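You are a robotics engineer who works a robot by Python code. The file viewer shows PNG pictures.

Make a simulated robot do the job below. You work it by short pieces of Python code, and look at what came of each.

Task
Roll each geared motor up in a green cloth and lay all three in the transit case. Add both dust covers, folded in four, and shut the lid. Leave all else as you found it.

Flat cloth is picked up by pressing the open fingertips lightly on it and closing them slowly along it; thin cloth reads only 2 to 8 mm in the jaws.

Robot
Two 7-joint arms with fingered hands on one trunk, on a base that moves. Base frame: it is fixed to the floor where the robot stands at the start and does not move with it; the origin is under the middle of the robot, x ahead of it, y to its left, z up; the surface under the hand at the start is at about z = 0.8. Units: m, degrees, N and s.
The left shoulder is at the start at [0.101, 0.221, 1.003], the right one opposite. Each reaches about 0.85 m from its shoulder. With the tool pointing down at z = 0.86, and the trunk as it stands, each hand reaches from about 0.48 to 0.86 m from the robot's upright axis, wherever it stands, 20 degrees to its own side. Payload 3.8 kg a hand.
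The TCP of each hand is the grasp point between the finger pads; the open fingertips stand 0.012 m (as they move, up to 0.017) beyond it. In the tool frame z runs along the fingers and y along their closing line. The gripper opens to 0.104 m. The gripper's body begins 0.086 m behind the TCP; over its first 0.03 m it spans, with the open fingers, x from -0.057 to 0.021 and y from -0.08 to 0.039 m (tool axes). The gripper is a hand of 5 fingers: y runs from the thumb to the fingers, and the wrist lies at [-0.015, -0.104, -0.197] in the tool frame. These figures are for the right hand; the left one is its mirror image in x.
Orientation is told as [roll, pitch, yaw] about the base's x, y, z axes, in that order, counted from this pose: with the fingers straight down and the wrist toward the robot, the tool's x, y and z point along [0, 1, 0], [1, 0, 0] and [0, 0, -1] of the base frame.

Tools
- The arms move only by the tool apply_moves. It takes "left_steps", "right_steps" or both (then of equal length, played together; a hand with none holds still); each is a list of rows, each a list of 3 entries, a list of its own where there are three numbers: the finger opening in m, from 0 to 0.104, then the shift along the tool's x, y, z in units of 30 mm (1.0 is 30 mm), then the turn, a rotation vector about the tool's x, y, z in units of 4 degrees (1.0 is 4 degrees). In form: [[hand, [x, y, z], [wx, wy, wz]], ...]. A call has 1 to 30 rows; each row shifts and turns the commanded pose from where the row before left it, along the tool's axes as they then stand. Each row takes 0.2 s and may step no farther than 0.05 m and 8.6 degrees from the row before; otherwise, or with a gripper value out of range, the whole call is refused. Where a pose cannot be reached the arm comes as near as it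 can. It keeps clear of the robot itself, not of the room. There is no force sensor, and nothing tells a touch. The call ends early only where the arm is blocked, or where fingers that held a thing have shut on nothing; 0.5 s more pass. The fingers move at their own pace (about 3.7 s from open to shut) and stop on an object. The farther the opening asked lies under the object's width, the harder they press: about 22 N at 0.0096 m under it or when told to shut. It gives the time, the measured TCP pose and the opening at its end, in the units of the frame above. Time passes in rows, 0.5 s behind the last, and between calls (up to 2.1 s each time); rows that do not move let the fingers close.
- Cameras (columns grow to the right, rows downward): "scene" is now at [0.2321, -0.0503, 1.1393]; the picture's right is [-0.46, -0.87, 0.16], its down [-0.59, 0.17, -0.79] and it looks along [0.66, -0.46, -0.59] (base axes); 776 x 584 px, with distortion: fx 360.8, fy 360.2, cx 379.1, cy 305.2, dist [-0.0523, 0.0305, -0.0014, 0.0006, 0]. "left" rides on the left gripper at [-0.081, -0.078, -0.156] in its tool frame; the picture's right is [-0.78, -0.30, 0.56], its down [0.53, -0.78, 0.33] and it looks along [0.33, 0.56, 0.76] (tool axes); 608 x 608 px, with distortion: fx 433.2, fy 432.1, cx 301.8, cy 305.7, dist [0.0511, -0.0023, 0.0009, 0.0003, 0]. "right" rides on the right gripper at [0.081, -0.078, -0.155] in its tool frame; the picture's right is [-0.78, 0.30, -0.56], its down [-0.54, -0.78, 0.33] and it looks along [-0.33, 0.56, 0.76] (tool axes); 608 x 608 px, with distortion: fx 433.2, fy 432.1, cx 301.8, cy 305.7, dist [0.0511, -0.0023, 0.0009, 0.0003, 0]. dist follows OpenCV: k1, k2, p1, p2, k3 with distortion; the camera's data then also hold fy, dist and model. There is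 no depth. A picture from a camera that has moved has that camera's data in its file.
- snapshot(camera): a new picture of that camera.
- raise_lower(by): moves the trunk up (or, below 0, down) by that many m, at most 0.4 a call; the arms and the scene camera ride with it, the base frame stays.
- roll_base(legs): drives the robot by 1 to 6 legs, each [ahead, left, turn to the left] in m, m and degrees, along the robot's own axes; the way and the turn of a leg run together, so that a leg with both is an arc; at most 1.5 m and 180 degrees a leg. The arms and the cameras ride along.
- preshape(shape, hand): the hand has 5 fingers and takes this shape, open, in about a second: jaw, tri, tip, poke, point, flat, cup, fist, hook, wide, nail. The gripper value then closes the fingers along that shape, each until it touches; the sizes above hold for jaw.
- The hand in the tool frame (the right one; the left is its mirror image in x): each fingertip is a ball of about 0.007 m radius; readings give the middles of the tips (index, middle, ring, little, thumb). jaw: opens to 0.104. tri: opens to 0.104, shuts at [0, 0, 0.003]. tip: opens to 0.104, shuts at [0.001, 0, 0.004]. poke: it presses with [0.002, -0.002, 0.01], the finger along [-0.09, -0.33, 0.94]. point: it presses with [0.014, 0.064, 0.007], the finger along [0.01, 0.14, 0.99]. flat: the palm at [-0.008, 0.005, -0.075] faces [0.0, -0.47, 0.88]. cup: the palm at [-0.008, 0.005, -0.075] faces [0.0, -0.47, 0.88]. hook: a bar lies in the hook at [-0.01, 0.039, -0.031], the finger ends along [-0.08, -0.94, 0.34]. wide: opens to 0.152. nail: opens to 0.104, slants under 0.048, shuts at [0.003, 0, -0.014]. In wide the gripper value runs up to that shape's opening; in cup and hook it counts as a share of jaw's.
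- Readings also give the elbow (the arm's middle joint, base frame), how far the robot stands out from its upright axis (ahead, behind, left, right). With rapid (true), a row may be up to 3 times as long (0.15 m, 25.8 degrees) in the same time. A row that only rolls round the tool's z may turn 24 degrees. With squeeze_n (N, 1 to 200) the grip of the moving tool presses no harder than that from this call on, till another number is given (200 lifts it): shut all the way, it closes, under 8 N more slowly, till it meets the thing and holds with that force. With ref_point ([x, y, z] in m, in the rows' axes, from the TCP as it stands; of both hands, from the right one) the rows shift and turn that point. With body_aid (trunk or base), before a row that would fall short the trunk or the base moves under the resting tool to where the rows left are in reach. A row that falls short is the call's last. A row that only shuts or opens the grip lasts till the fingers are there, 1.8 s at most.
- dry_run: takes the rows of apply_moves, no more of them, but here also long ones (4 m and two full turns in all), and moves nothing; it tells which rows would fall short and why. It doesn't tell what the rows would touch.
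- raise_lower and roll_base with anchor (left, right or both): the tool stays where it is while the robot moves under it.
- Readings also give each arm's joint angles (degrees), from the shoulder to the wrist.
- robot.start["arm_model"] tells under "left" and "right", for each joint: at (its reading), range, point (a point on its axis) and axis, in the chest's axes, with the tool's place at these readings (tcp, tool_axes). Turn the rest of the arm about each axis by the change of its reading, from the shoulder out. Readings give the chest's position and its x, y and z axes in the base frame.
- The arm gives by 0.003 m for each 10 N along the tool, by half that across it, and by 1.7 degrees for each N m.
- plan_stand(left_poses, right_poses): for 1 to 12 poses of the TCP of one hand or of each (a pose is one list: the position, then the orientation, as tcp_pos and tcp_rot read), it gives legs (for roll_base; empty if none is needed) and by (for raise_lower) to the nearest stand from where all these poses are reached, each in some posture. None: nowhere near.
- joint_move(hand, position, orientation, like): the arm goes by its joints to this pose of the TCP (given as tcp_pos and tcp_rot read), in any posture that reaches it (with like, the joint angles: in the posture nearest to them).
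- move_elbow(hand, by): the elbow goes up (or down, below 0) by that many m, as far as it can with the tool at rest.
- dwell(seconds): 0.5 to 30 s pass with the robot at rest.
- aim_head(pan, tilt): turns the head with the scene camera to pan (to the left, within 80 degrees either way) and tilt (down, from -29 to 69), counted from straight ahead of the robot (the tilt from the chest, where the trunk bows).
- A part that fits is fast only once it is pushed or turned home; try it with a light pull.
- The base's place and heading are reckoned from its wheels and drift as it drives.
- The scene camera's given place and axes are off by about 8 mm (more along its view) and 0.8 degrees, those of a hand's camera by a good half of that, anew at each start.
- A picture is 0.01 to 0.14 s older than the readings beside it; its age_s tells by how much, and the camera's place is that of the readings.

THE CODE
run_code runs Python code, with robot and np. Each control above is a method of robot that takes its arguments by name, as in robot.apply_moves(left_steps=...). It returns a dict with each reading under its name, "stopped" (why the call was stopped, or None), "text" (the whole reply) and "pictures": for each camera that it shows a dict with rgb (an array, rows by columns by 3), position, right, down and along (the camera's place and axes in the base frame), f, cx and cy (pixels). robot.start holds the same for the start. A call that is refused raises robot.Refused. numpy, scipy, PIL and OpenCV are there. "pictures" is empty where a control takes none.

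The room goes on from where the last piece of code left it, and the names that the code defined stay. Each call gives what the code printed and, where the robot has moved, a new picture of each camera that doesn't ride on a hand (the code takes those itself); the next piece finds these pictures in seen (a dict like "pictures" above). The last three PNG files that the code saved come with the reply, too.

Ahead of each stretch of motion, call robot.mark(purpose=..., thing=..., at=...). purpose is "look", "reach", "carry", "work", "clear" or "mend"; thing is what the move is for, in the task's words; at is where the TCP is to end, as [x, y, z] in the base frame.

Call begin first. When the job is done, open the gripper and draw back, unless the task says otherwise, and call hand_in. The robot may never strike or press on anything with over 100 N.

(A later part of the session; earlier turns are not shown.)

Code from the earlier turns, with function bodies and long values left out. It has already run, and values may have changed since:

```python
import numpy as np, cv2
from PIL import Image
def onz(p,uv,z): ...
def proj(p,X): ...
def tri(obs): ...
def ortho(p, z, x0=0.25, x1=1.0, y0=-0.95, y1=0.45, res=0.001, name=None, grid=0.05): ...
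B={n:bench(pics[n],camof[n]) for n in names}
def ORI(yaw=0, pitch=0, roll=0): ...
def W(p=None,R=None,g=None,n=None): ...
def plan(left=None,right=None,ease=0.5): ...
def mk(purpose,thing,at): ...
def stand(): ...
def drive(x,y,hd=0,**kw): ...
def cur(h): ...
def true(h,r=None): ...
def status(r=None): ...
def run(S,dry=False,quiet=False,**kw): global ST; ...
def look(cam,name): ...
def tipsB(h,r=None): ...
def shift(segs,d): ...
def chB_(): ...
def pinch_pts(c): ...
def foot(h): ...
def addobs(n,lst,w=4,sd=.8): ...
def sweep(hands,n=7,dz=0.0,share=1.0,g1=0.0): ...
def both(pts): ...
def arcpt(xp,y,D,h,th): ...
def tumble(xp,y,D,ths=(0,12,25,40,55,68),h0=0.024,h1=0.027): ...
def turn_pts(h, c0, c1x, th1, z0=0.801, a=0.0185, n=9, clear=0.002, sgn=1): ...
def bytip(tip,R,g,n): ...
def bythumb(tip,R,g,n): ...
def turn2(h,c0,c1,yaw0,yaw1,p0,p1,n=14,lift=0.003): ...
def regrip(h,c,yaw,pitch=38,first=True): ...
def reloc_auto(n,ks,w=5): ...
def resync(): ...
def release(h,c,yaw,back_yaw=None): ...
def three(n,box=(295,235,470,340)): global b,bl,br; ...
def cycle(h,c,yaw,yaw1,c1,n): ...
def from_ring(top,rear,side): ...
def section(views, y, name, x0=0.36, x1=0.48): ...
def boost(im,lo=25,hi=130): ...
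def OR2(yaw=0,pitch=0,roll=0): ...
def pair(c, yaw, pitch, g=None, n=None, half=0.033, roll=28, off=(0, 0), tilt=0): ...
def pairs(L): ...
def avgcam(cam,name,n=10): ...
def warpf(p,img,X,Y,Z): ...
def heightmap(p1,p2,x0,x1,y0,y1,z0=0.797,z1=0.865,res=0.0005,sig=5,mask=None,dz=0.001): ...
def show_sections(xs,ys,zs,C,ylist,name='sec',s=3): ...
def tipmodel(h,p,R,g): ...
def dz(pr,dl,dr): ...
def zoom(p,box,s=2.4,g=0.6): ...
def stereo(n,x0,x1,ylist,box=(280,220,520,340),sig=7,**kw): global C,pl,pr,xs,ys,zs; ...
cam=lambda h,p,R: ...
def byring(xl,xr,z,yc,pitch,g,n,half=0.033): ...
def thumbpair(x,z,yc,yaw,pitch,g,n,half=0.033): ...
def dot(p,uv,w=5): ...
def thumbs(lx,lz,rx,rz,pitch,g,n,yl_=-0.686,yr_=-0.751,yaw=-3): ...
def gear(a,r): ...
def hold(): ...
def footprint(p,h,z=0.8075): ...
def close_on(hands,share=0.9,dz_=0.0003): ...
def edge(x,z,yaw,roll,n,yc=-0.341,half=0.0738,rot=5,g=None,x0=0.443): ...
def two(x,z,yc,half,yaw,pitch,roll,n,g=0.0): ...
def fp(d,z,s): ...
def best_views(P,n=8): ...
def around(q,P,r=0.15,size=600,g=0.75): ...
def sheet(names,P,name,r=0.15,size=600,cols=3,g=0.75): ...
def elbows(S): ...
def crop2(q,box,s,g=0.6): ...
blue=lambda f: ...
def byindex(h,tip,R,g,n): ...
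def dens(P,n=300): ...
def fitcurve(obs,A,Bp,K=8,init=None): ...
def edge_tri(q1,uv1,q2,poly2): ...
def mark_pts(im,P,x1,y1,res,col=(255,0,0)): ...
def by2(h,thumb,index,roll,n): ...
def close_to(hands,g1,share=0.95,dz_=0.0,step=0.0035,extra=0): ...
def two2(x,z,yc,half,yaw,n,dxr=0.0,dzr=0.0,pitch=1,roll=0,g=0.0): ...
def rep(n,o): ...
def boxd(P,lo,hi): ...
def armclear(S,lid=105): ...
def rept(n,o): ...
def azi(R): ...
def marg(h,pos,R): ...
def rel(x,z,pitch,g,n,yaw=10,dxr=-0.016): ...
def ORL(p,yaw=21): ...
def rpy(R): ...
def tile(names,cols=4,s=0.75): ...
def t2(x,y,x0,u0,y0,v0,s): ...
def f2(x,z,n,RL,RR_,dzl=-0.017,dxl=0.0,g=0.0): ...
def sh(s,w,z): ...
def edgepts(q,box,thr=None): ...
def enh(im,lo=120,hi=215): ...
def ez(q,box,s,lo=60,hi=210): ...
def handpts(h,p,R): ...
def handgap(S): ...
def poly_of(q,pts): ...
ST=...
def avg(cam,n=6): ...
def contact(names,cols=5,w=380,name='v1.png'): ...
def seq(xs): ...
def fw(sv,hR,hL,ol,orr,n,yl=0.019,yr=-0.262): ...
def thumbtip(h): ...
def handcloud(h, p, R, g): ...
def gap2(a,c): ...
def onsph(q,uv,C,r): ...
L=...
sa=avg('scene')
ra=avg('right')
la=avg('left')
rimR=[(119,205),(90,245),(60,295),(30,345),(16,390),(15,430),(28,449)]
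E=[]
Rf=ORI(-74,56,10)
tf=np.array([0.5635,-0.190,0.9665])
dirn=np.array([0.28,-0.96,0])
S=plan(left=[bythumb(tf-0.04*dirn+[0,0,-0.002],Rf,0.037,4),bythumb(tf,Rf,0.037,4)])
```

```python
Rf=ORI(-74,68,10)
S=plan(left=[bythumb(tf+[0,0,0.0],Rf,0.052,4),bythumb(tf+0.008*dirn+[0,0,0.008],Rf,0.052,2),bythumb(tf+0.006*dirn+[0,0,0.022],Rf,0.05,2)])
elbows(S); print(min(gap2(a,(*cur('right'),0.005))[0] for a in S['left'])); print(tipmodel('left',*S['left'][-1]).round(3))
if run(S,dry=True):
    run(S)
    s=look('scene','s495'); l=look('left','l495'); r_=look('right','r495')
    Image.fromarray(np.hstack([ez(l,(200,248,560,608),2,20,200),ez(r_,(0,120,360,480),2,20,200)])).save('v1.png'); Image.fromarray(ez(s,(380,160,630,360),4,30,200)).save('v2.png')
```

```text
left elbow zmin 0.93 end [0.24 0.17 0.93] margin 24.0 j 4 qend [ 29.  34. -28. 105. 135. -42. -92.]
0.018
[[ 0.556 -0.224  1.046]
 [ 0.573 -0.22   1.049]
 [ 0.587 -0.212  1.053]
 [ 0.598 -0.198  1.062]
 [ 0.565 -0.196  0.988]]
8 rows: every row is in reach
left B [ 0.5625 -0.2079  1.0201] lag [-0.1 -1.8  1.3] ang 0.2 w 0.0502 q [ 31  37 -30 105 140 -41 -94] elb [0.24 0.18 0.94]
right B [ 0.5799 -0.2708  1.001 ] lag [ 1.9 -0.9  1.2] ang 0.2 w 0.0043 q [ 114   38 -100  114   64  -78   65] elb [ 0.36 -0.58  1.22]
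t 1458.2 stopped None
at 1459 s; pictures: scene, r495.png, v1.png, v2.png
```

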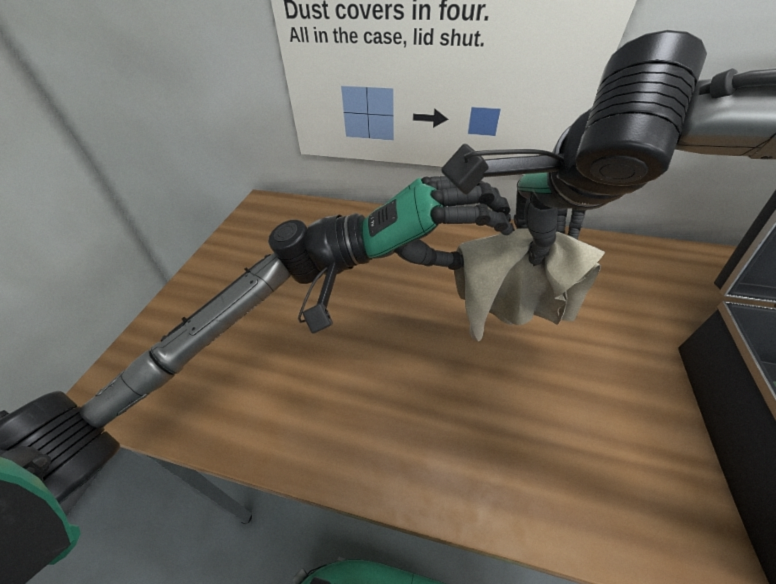

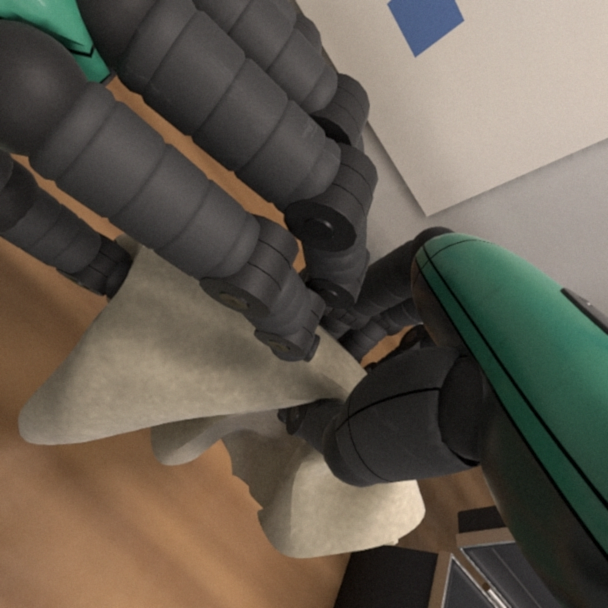

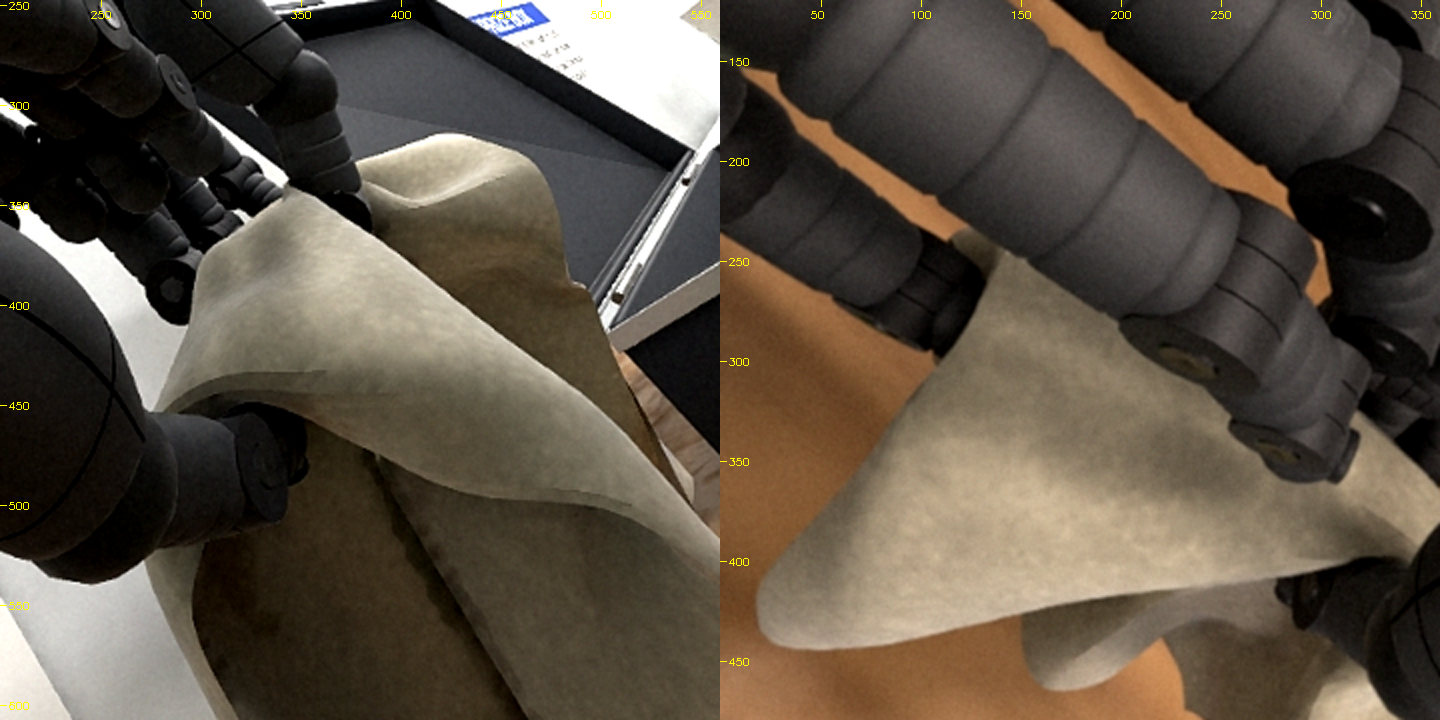

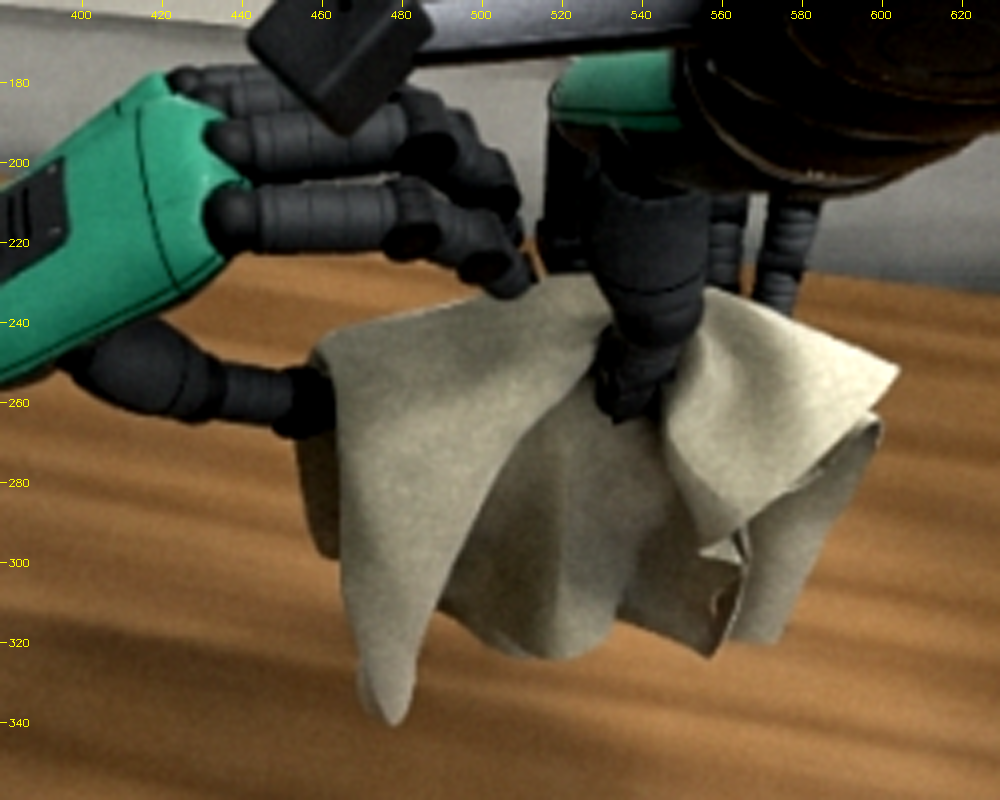

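```python
t1=tf+0.007*dirn+[0,0,0.022]
S=plan(left=[bythumb(t1+[0.001,0,0.012],ORI(-74,70,8),0.032,4),bythumb(t1+[0.002,0,0.019],ORI(-74,70,6),0.012,4),bythumb(t1+[0.002,0,0.02],ORI(-74,70,6),0.002,2),bythumb(t1+[0.002,0,0.02],ORI(-74,70,6),0.0,2)])
print(min(gap2(a,(*cur('right'),0.005))[0] for a in S['left']))
if run(S,dry=True):
    mk('work','dust cover (beige): pinch the closed end of the crest',S['left'][-1][0]); run(S)
    s=look('scene','s496'); l=look('left','l496'); r_=look('right','r496')
    Image.fromarray(np.hstack([ez(l,(200,248,560,608),2,20,200),ez(r_,(0,120,360,480),2,20,200)])).save('v1.png'); Image.fromarray(ez(s,(380,160,630,360),4,30,200)).save('v2.png')
```

```text
0.02
12 rows: every row is in reach
left B [ 0.5671 -0.1979  1.0163] lag [ 0.6 -1.6  0.9] ang 0.2 w 0.0 q [ 29  36 -28 103 142 -43 -94] elb [0.24 0.17 0.93]
right B [ 0.58   -0.2708  1.0009] lag [ 2.  -0.9  1.1] ang 0.2 w 0.0043 q [ 114   38 -100  114   64  -78   65] elb [ 0.36 -0.58  1.22]
t 1462.5 stopped None
at 1465 s; pictures: scene, r496.png, v1.png, v2.png
```

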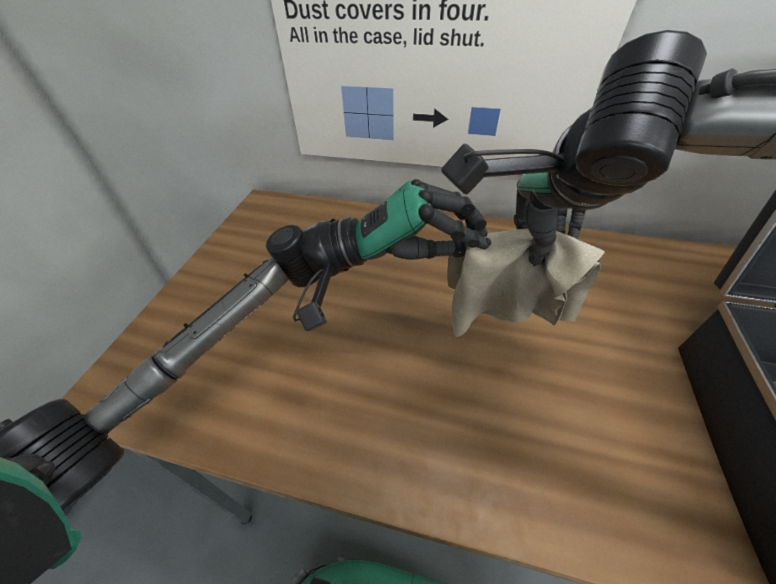

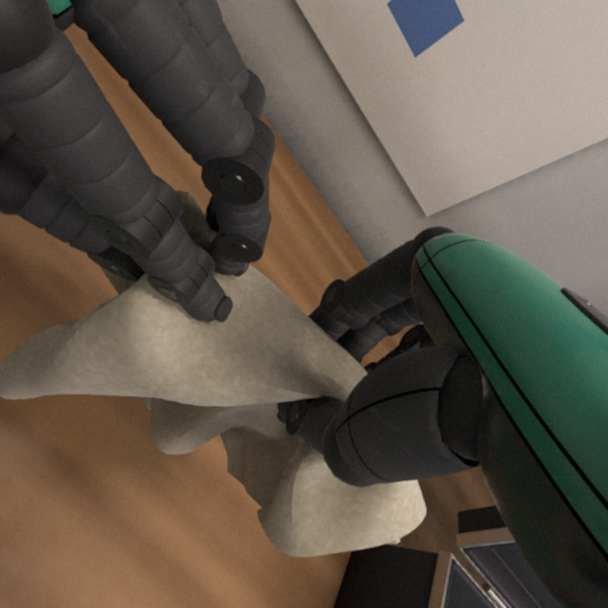

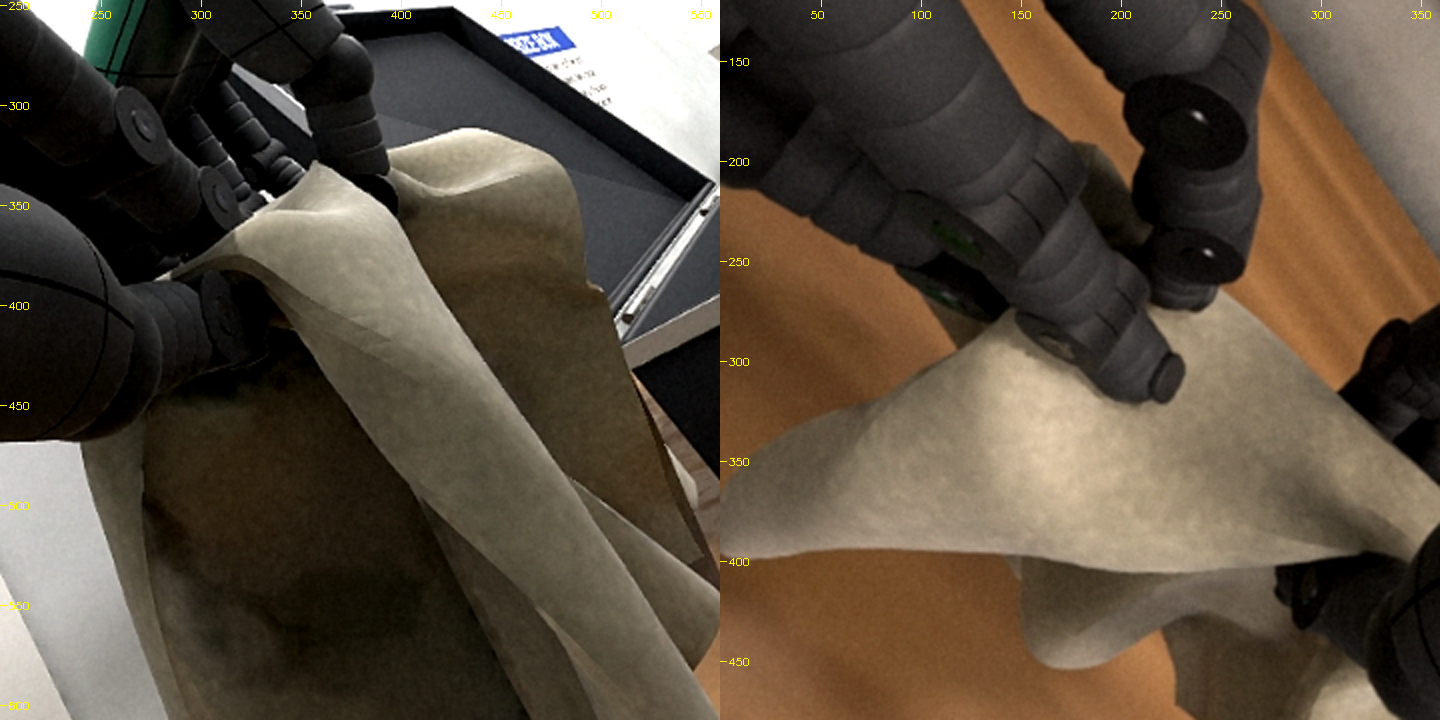

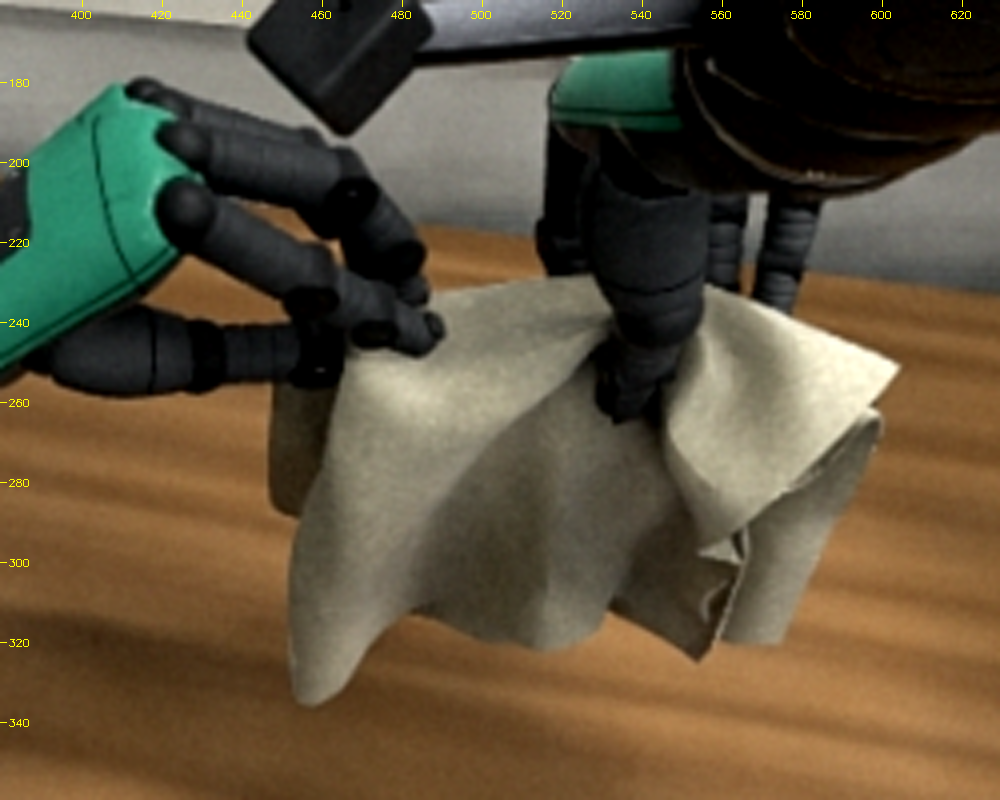

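```python
S=plan(left=[W((0.573,-0.189,1.034),ORI(-80,58,0),0.0,5)],right=[W((0.578,-0.27,1.0),ORI(14,0,-16),0.0,5)])
elbows(S); print(min(gap2(a,c)[0] for a,c in zip(S['left'],S['right'])),np.linalg.norm(S['left'][-1][0]-S['right'][-1][0]))
if run(S,dry=True):
    mk('work','dust cover (beige): straighten the crest',S['left'][-1][0]); run(S)
    s=look('scene','s497'); l=look('left','l497'); r_=look('right','r497')
    Image.fromarray(np.hstack([l['rgb'],r_['rgb']])).save('v1.png'); Image.fromarray(ez(s,(380,160,630,360),5,30,200)).save('v2.png')
```

```text
left elbow zmin 0.94 end [0.27 0.19 0.97] margin 24.0 j 4 qend [ 42.  41. -34. 102. 133. -46. -72.]
right elbow zmin 1.22 end [ 0.37 -0.57  1.22] margin 29.0 j 3 qend [ 115.   35. -100.  115.   62.  -82.   64.]
0.033 0.08798863562983583
5 rows: every row is in reach
left B [ 0.5735 -0.1908  1.0337] lag [ 0.5 -2.3  0.7] ang 0.3 w 0.0 q [ 44  43 -37 102 137 -45 -74] elb [0.28 0.2  0.98]
right B [ 0.5802 -0.2701  1.0011] lag [ 2.2 -0.3  1.3] ang 0.1 w 0.0043 q [ 115   36 -101  114   62  -81   63] elb [ 0.37 -0.57  1.22]
t 1468.9 stopped None
at 1471 s; pictures: scene, r497.png, v1.png, v2.png
```

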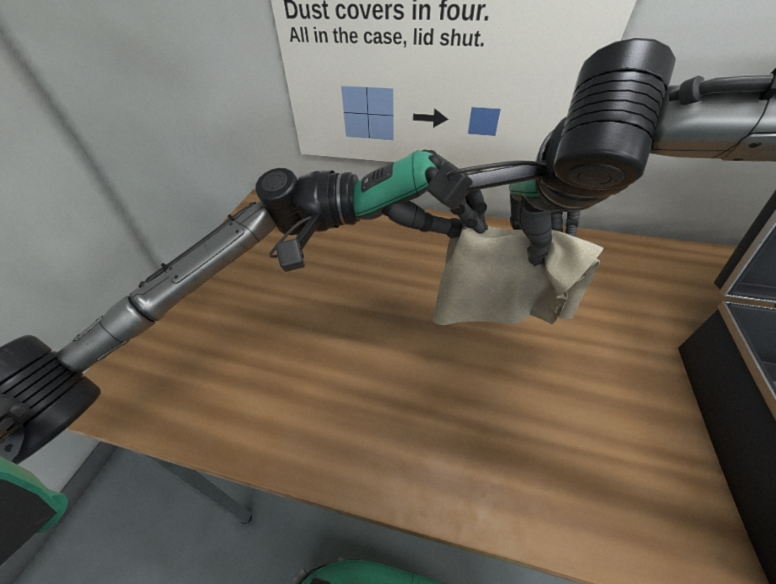

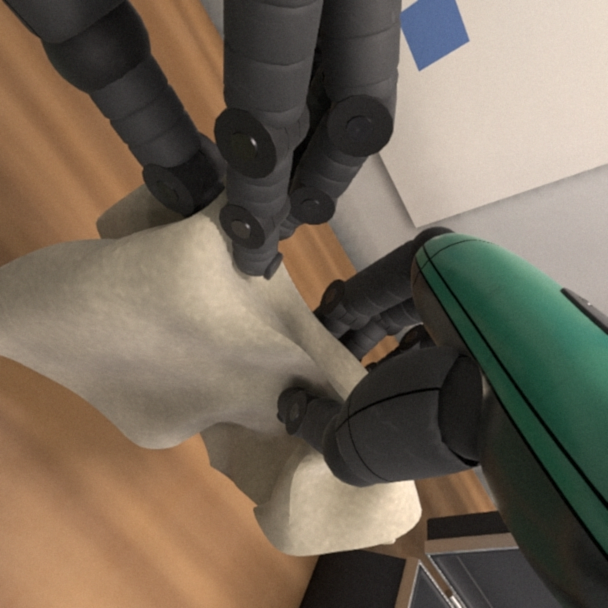

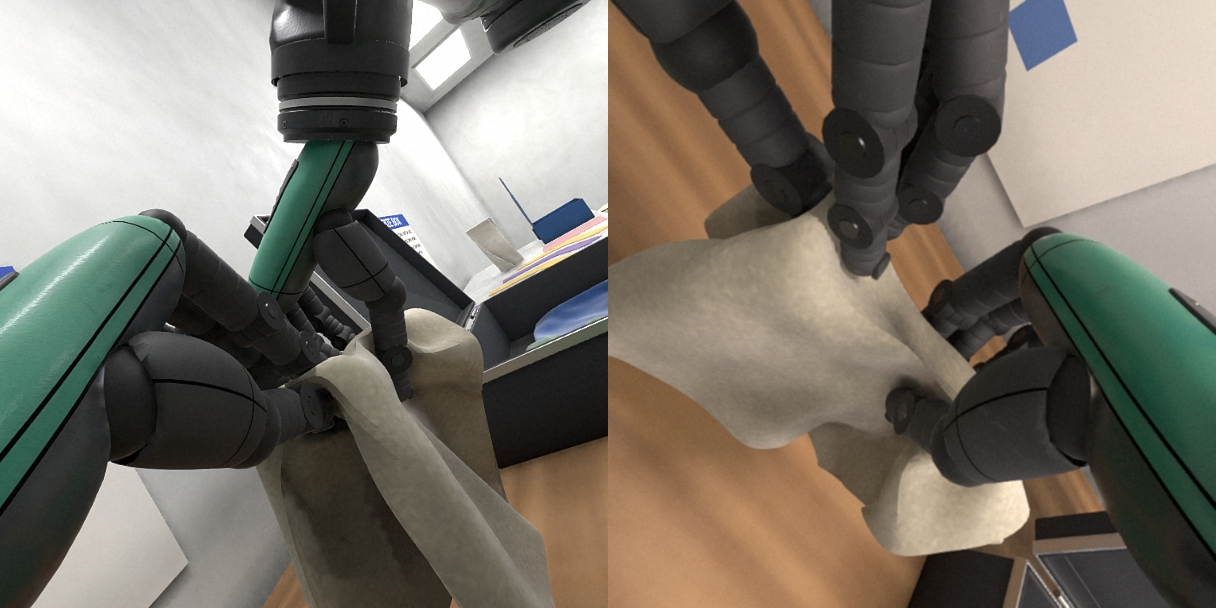

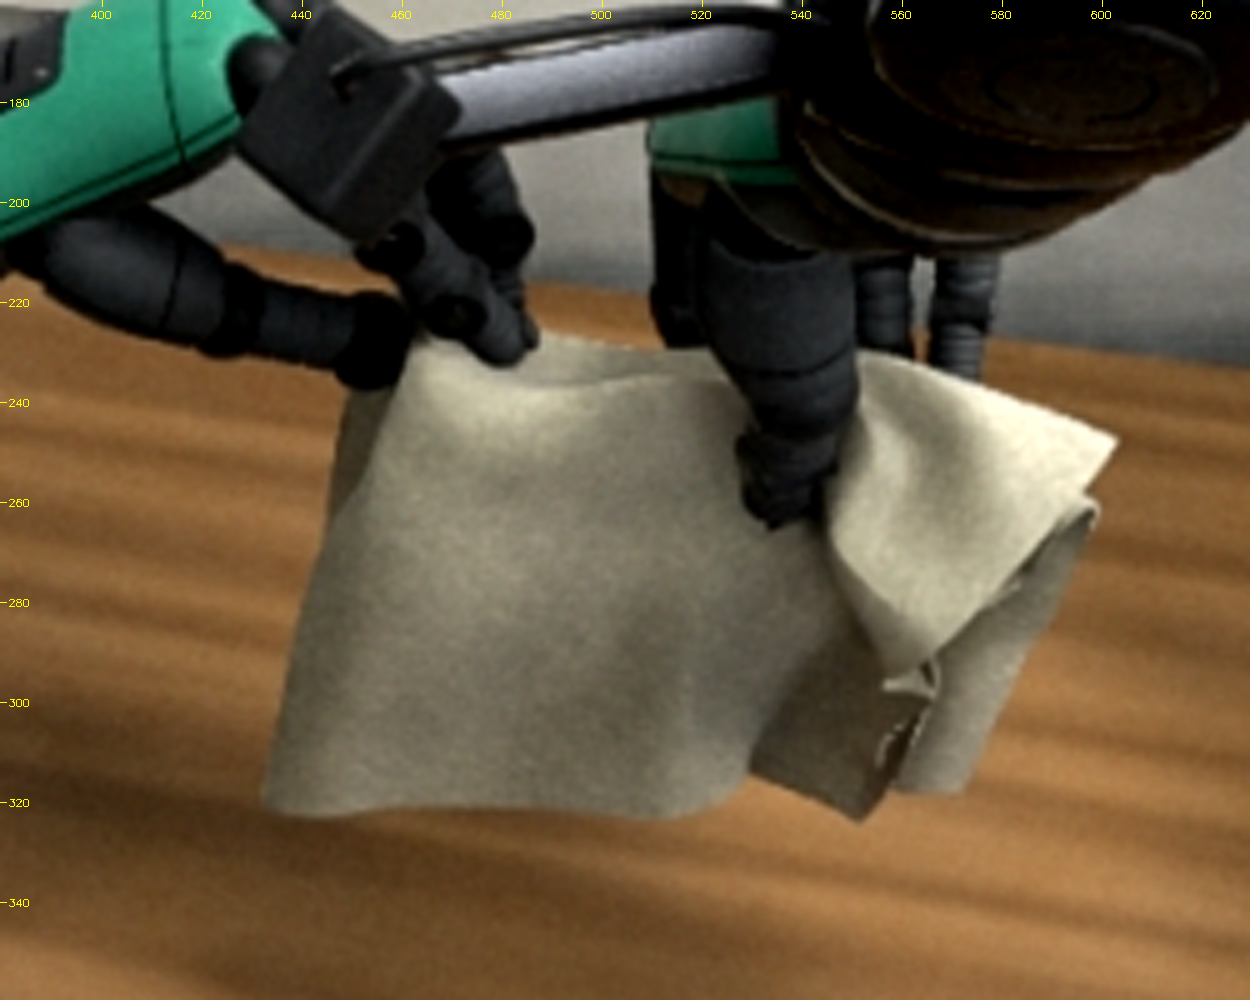

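```python
ch=chB_(); bx0,by0=stand()[0]
Rp_=[((0.44,-0.93,1.07),(14,-8,-16)),((0.42,-0.93,0.97),(14,-12,-16)),((0.48,-0.93,0.91),(14,-20,-16)),((0.545,-0.93,0.845),(14,-25,-12))]
Lp_=[((0.435,-0.849,1.104),(-80,48,0)),((0.415,-0.849,1.0),(-78,42,0)),((0.49,-0.849,0.94),(-74,35,0)),((0.57,-0.849,0.865),(-70,30,0))]
for bx in (0.03,-0.02,-0.07):
    for by in (-0.62,-0.70,-0.78):
        d=np.array([bx0-bx,by0-by,0])
        print(bx,by,'R',[marg('right',np.array(p)+d,ORI(*o)) for p,o in Rp_],'L',[marg('left',np.array(p)+d,ORI(*o)) for p,o in Lp_])
print(ST['text'][:1500])
```

```text
0.03 -0.62 R [13.0, 6.0, 25.0, 37.0] L [35.0, 33.0, 37.0, 28.0]
0.03 -0.7 R [11.0, 5.0, 24.0, 35.0] L [26.0, 23.0, 39.0, 40.0]
0.03 -0.78 R [14.0, 8.0, 27.0, 34.0] L [20.0, 16.0, 33.0, 47.0]
-0.02 -0.62 R [23.0, 16.0, 33.0, 38.0] L [39.0, 39.0, 34.0, 20.0]
-0.02 -0.7 R [21.0, 15.0, 31.0, 36.0] L [36.0, 33.0, 43.0, 33.0]
-0.02 -0.78 R [24.0, 18.0, 30.0, 35.0] L [31.0, 27.0, 45.0, 41.0]
-0.07 -0.62 R [29.0, 27.0, 35.0, 39.0] L [34.0, 36.0, 27.0, -1]
-0.07 -0.7 R [27.0, 26.0, 33.0, 38.0] L [44.0, 44.0, 38.0, 23.0]
-0.07 -0.78 R [27.0, 29.0, 32.0, 36.0] L [43.0, 39.0, 44.0, 33.0]
time_s: 1468.9
left_tcp_pos: [0.543, -0.2719, 1.0372]
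left_tcp_rot: [-0.4, -58.1, -88.5]
left_width: 0.0
left_shape: jaw
left_fingertips: [[-0.0077, 0.0053, 0.0051], [0.0131, 0.0048, 0.005], [0.0272, -0.0005, 0.0001], [0.0416, 0.0015, -0.0111], [-0.0003, -0.0095, 0.0033]]
left_joint angles: [44.0, 42.9, -36.8, 101.5, 137.2, -44.6, -73.5]
left_elbow: [0.3081, 0.1588, 0.984]
right_tcp_pos: [0.5388, -0.3599, 1.0]
right_tcp_rot: [-16.1, 0.1, 5.1]
right_width: 0.0043
right_shape: jaw
right_fingertips: [[0.0074, 0.0113, 0.0054], [-0.0105, 0.0104, 0.0039], [-0.0284, 0.0059, 0.0005], [-0.0414, 0.0056, -0.0122], [0.0011, -0.0049, 0.0015]]
right_joint angles: [114.9, 35.7, -100.7, 114.1, 62.5, -80.7, 62.7]
right_elbow: [0.2799, -0.621, 1.2219]
left joints allow a turn about the tool's z of: [140.0, -40.0]
right joints allow a turn about the tool's z of: [80.0, -200.0]
trunk travel left (down, up): [-0.231, 0.226]
robot x, y, heading: [0.0477, -0.2128, -8.8]
stands out: [0.56, 0.38, 0.49, 0.43]
chest position: [0.0561, -0.2137, 1.1576]
chest axes: [[0.9792, -0.1512, -0.135], [0.1526, 0.9883, 0.0], [0.1334, -0.0206, 0.9908]]
head pan, tilt: [14.1, 40.0]
at 1471 s; pictures: none, as the robot has not moved
```

```python
S=plan(left=[W((0.566,-0.245,1.092),ORI(-80,53,0),0.0,5),W((0.555,-0.324,1.106),ORI(-80,48,0),0.0,5)],right=[W((0.571,-0.326,1.058),ORI(14,-4,-16),0.0,5),W((0.56,-0.405,1.072),ORI(14,-8,-16),0.0,5)])
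elbows(S); armclear(S); print(min(gap2(a,c)[0] for a,c in zip(S['left'],S['right'])))
l1=B['l461']; print('next table',[onz(l1,u,0.78).round(2).tolist() for u in [(414,52),(263,12),(418,0)]])
if run(S,dry=True):
    mk('carry','dust cover (beige), folded in four, to the transit case',(0.454,-0.93,1.072)); run(S)
    r=robot.aim_head(pan=-14,tilt=46); ST=r
    r=drive(-0.03,-0.73,0); status()
    s=look('scene','s498'); l=look('left','l498'); r_=look('right','r498')
    Image.fromarray(np.hstack([l['rgb'],r_['rgb']])).save('v1.png')
```

```text
left elbow zmin 0.99 end [0.36 0.15 1.05] margin 29.0 j 4 qend [ 72.  33. -59. 104. 108. -31. -34.]
right elbow zmin 1.23 end [ 0.3  -0.65  1.23] margin 27.0 j 3 qend [122.  56. -96. 117.  78. -87.  42.]
left axis to case (np.float64(0.508), 9, 23) lid (np.float64(0.478), 9, 23) table (np.float64(0.188), 0, 11)
right axis to case (np.float64(0.3), 0, 6) lid (np.float64(0.322), 9, 23) table (np.float64(0.386), 0, 3)
0.023
next table [[0.25, -1.45, 0.78], [0.72, -1.4, 0.78], [0.25, -1.76, 0.78]]
10 rows: every row is in reach
left B [ 0.5552 -0.326   1.1062] lag [ 0.1 -2.1  0.4] ang 0.2 w 0.0 q [ 75  34 -61 104 112 -30 -36] elb [0.36 0.16 1.07]
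right B [ 0.5618 -0.4045  1.0733] lag [1.8 0.4 1.3] ang 0.3 w 0.004 q [121  57 -95 116  77 -87  41] elb [ 0.29 -0.65  1.22]
t 1473.6 stopped None
stand (array([-0.03056805, -0.72573925]), np.float64(-0.8599834575593608)) None 1479.1
left B [ 0.4488 -0.8558  1.106 ] lag [0. 0. 0.] ang 0.0 w 0.0 q [ 74  34 -61 104 112 -29 -36] elb [ 0.26 -0.37  1.06]
right B [ 0.4544 -0.935   1.0726] lag [0. 0. 0.] ang 0.0 w 0.004 q [121  57 -95 116  77 -87  41] elb [ 0.18 -1.18  1.22]
t 1479.1 stopped None
at 1481 s; pictures: scene, l498.png, r498.png, v1.png
```

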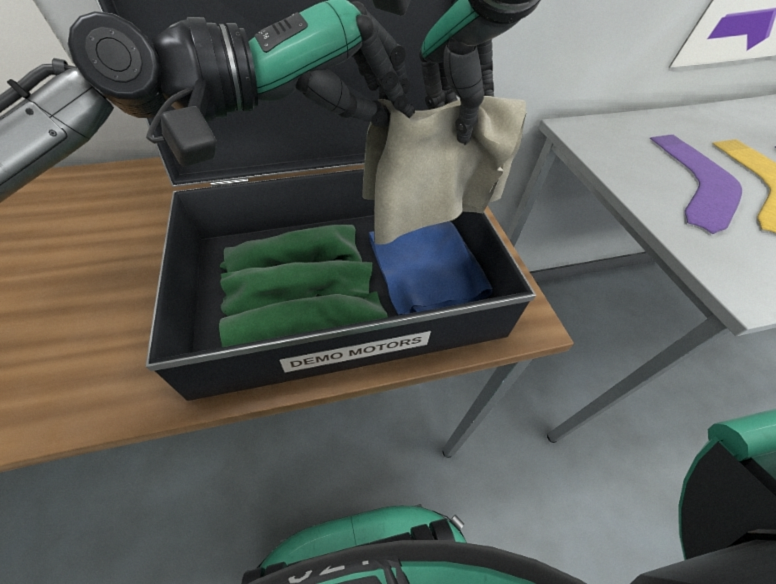

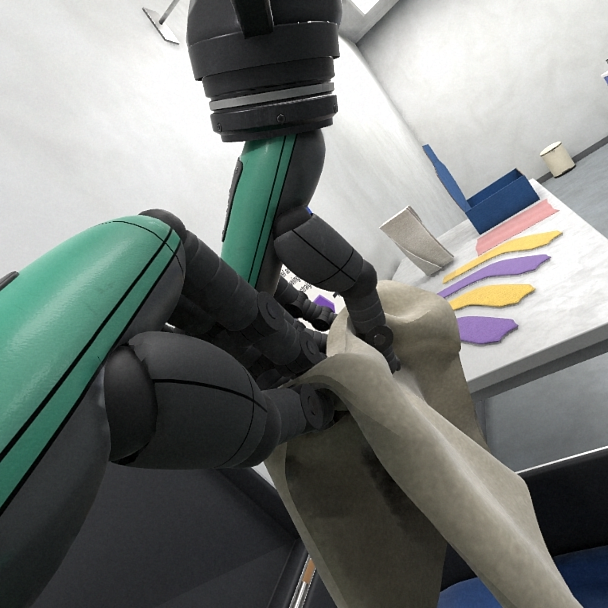

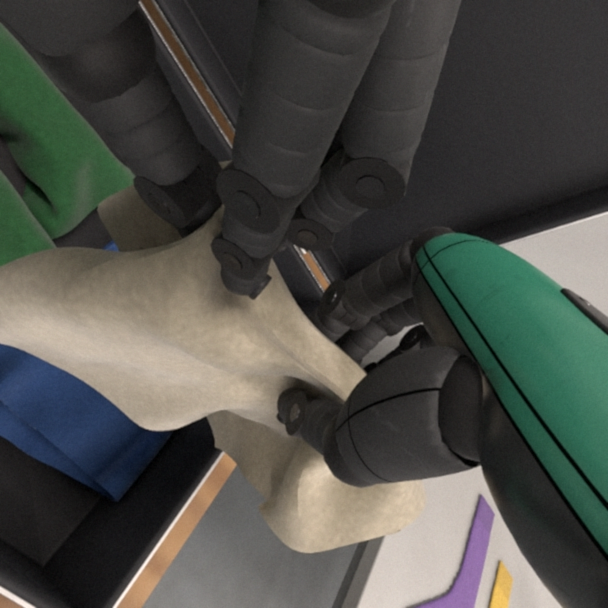

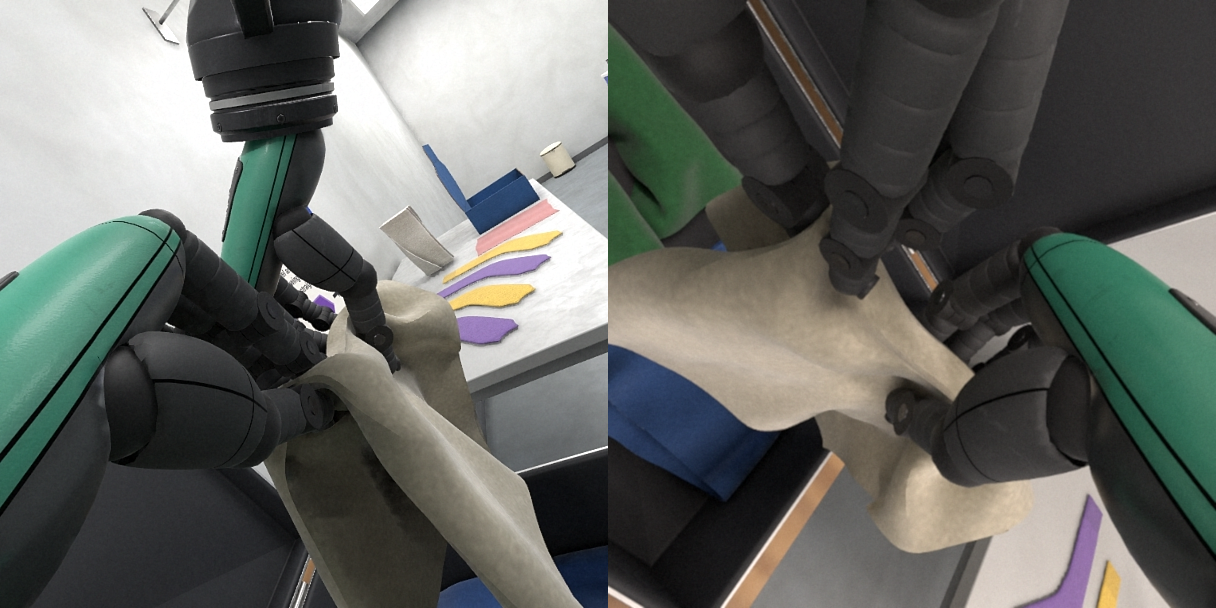

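```python
sa=avg('scene'); ra=avg('right'); la=avg('left')
Image.fromarray(ez(sa,(130,80,560,410),3,10,200)).save('v1.png')
Image.fromarray(ortho(sa,0.905,0.28,0.72,-1.08,-0.50,0.0005)).save('v2.png')
Image.fromarray(ortho(sa,0.82,0.30,0.70,-1.06,-0.56,0.0005)).save('v3.png')
print([onz(sa,u,0.905).round(4).tolist() for u in [(147,366),(536,296),(174,190)]])
```

```text
[[0.3347, -0.5451, 0.905], [0.3312, -1.0297, 0.905], [0.6613, -0.5465, 0.905]]
at 1485 s; pictures: v1.png, v2.png, v3.png
```

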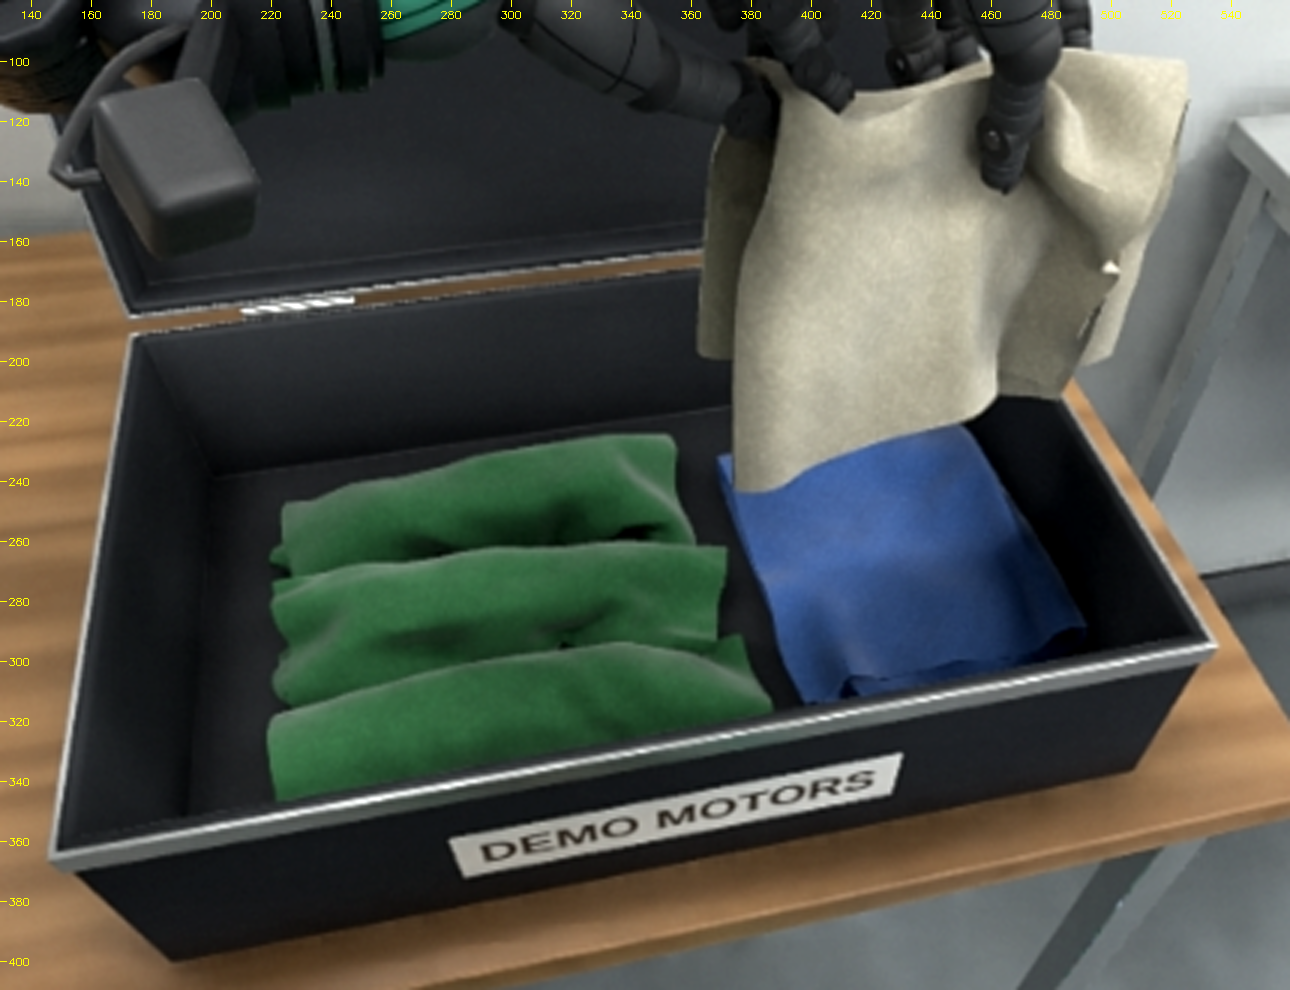

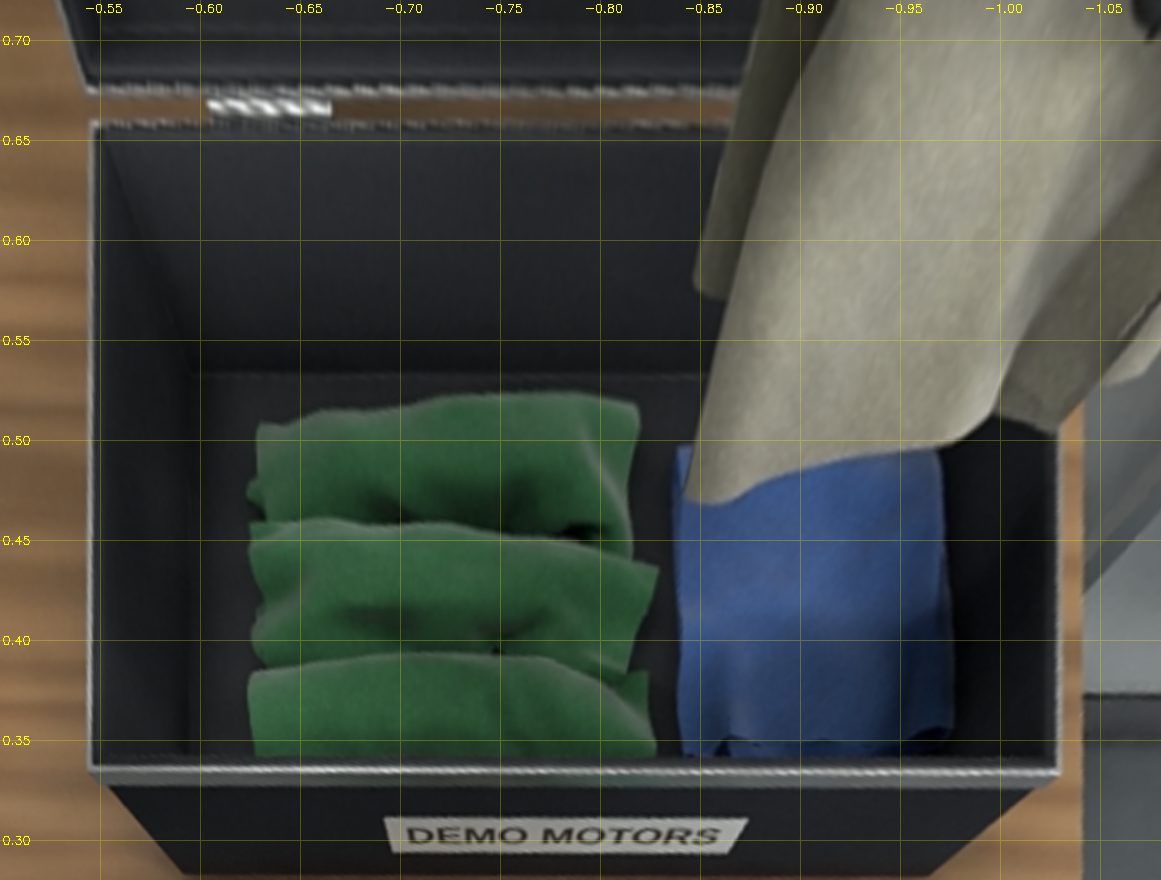

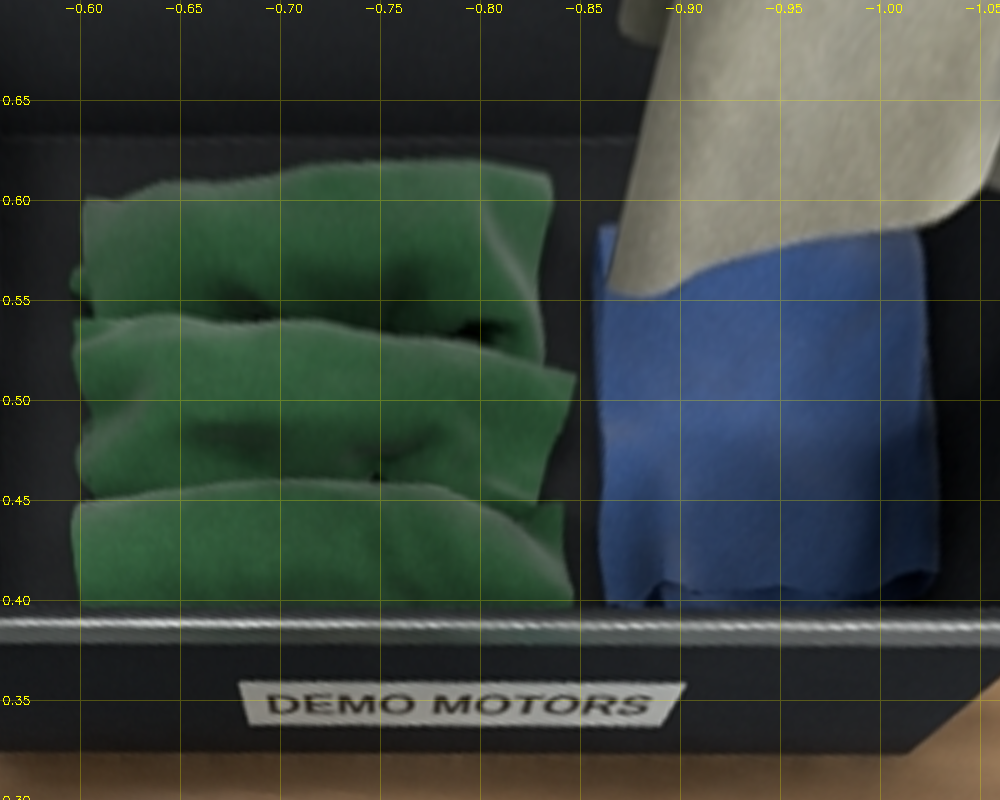

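```python
status()
q=look('scene','s499'); ql=look('left','l499'); qr=look('right','r499')
```

```text
left B [ 0.4488 -0.8558  1.106 ] lag [0. 0. 0.] ang 0.0 w 0.0 q [ 74  34 -61 104 112 -29 -36] elb [ 0.26 -0.37  1.06]
right B [ 0.4544 -0.935   1.0726] lag [0. 0. 0.] ang 0.0 w 0.004 q [121  57 -95 116  77 -87  41] elb [ 0.18 -1.18  1.22]
t 1479.1 stopped None
at 1485 s; pictures: s499.png, l499.png, r499.png
```

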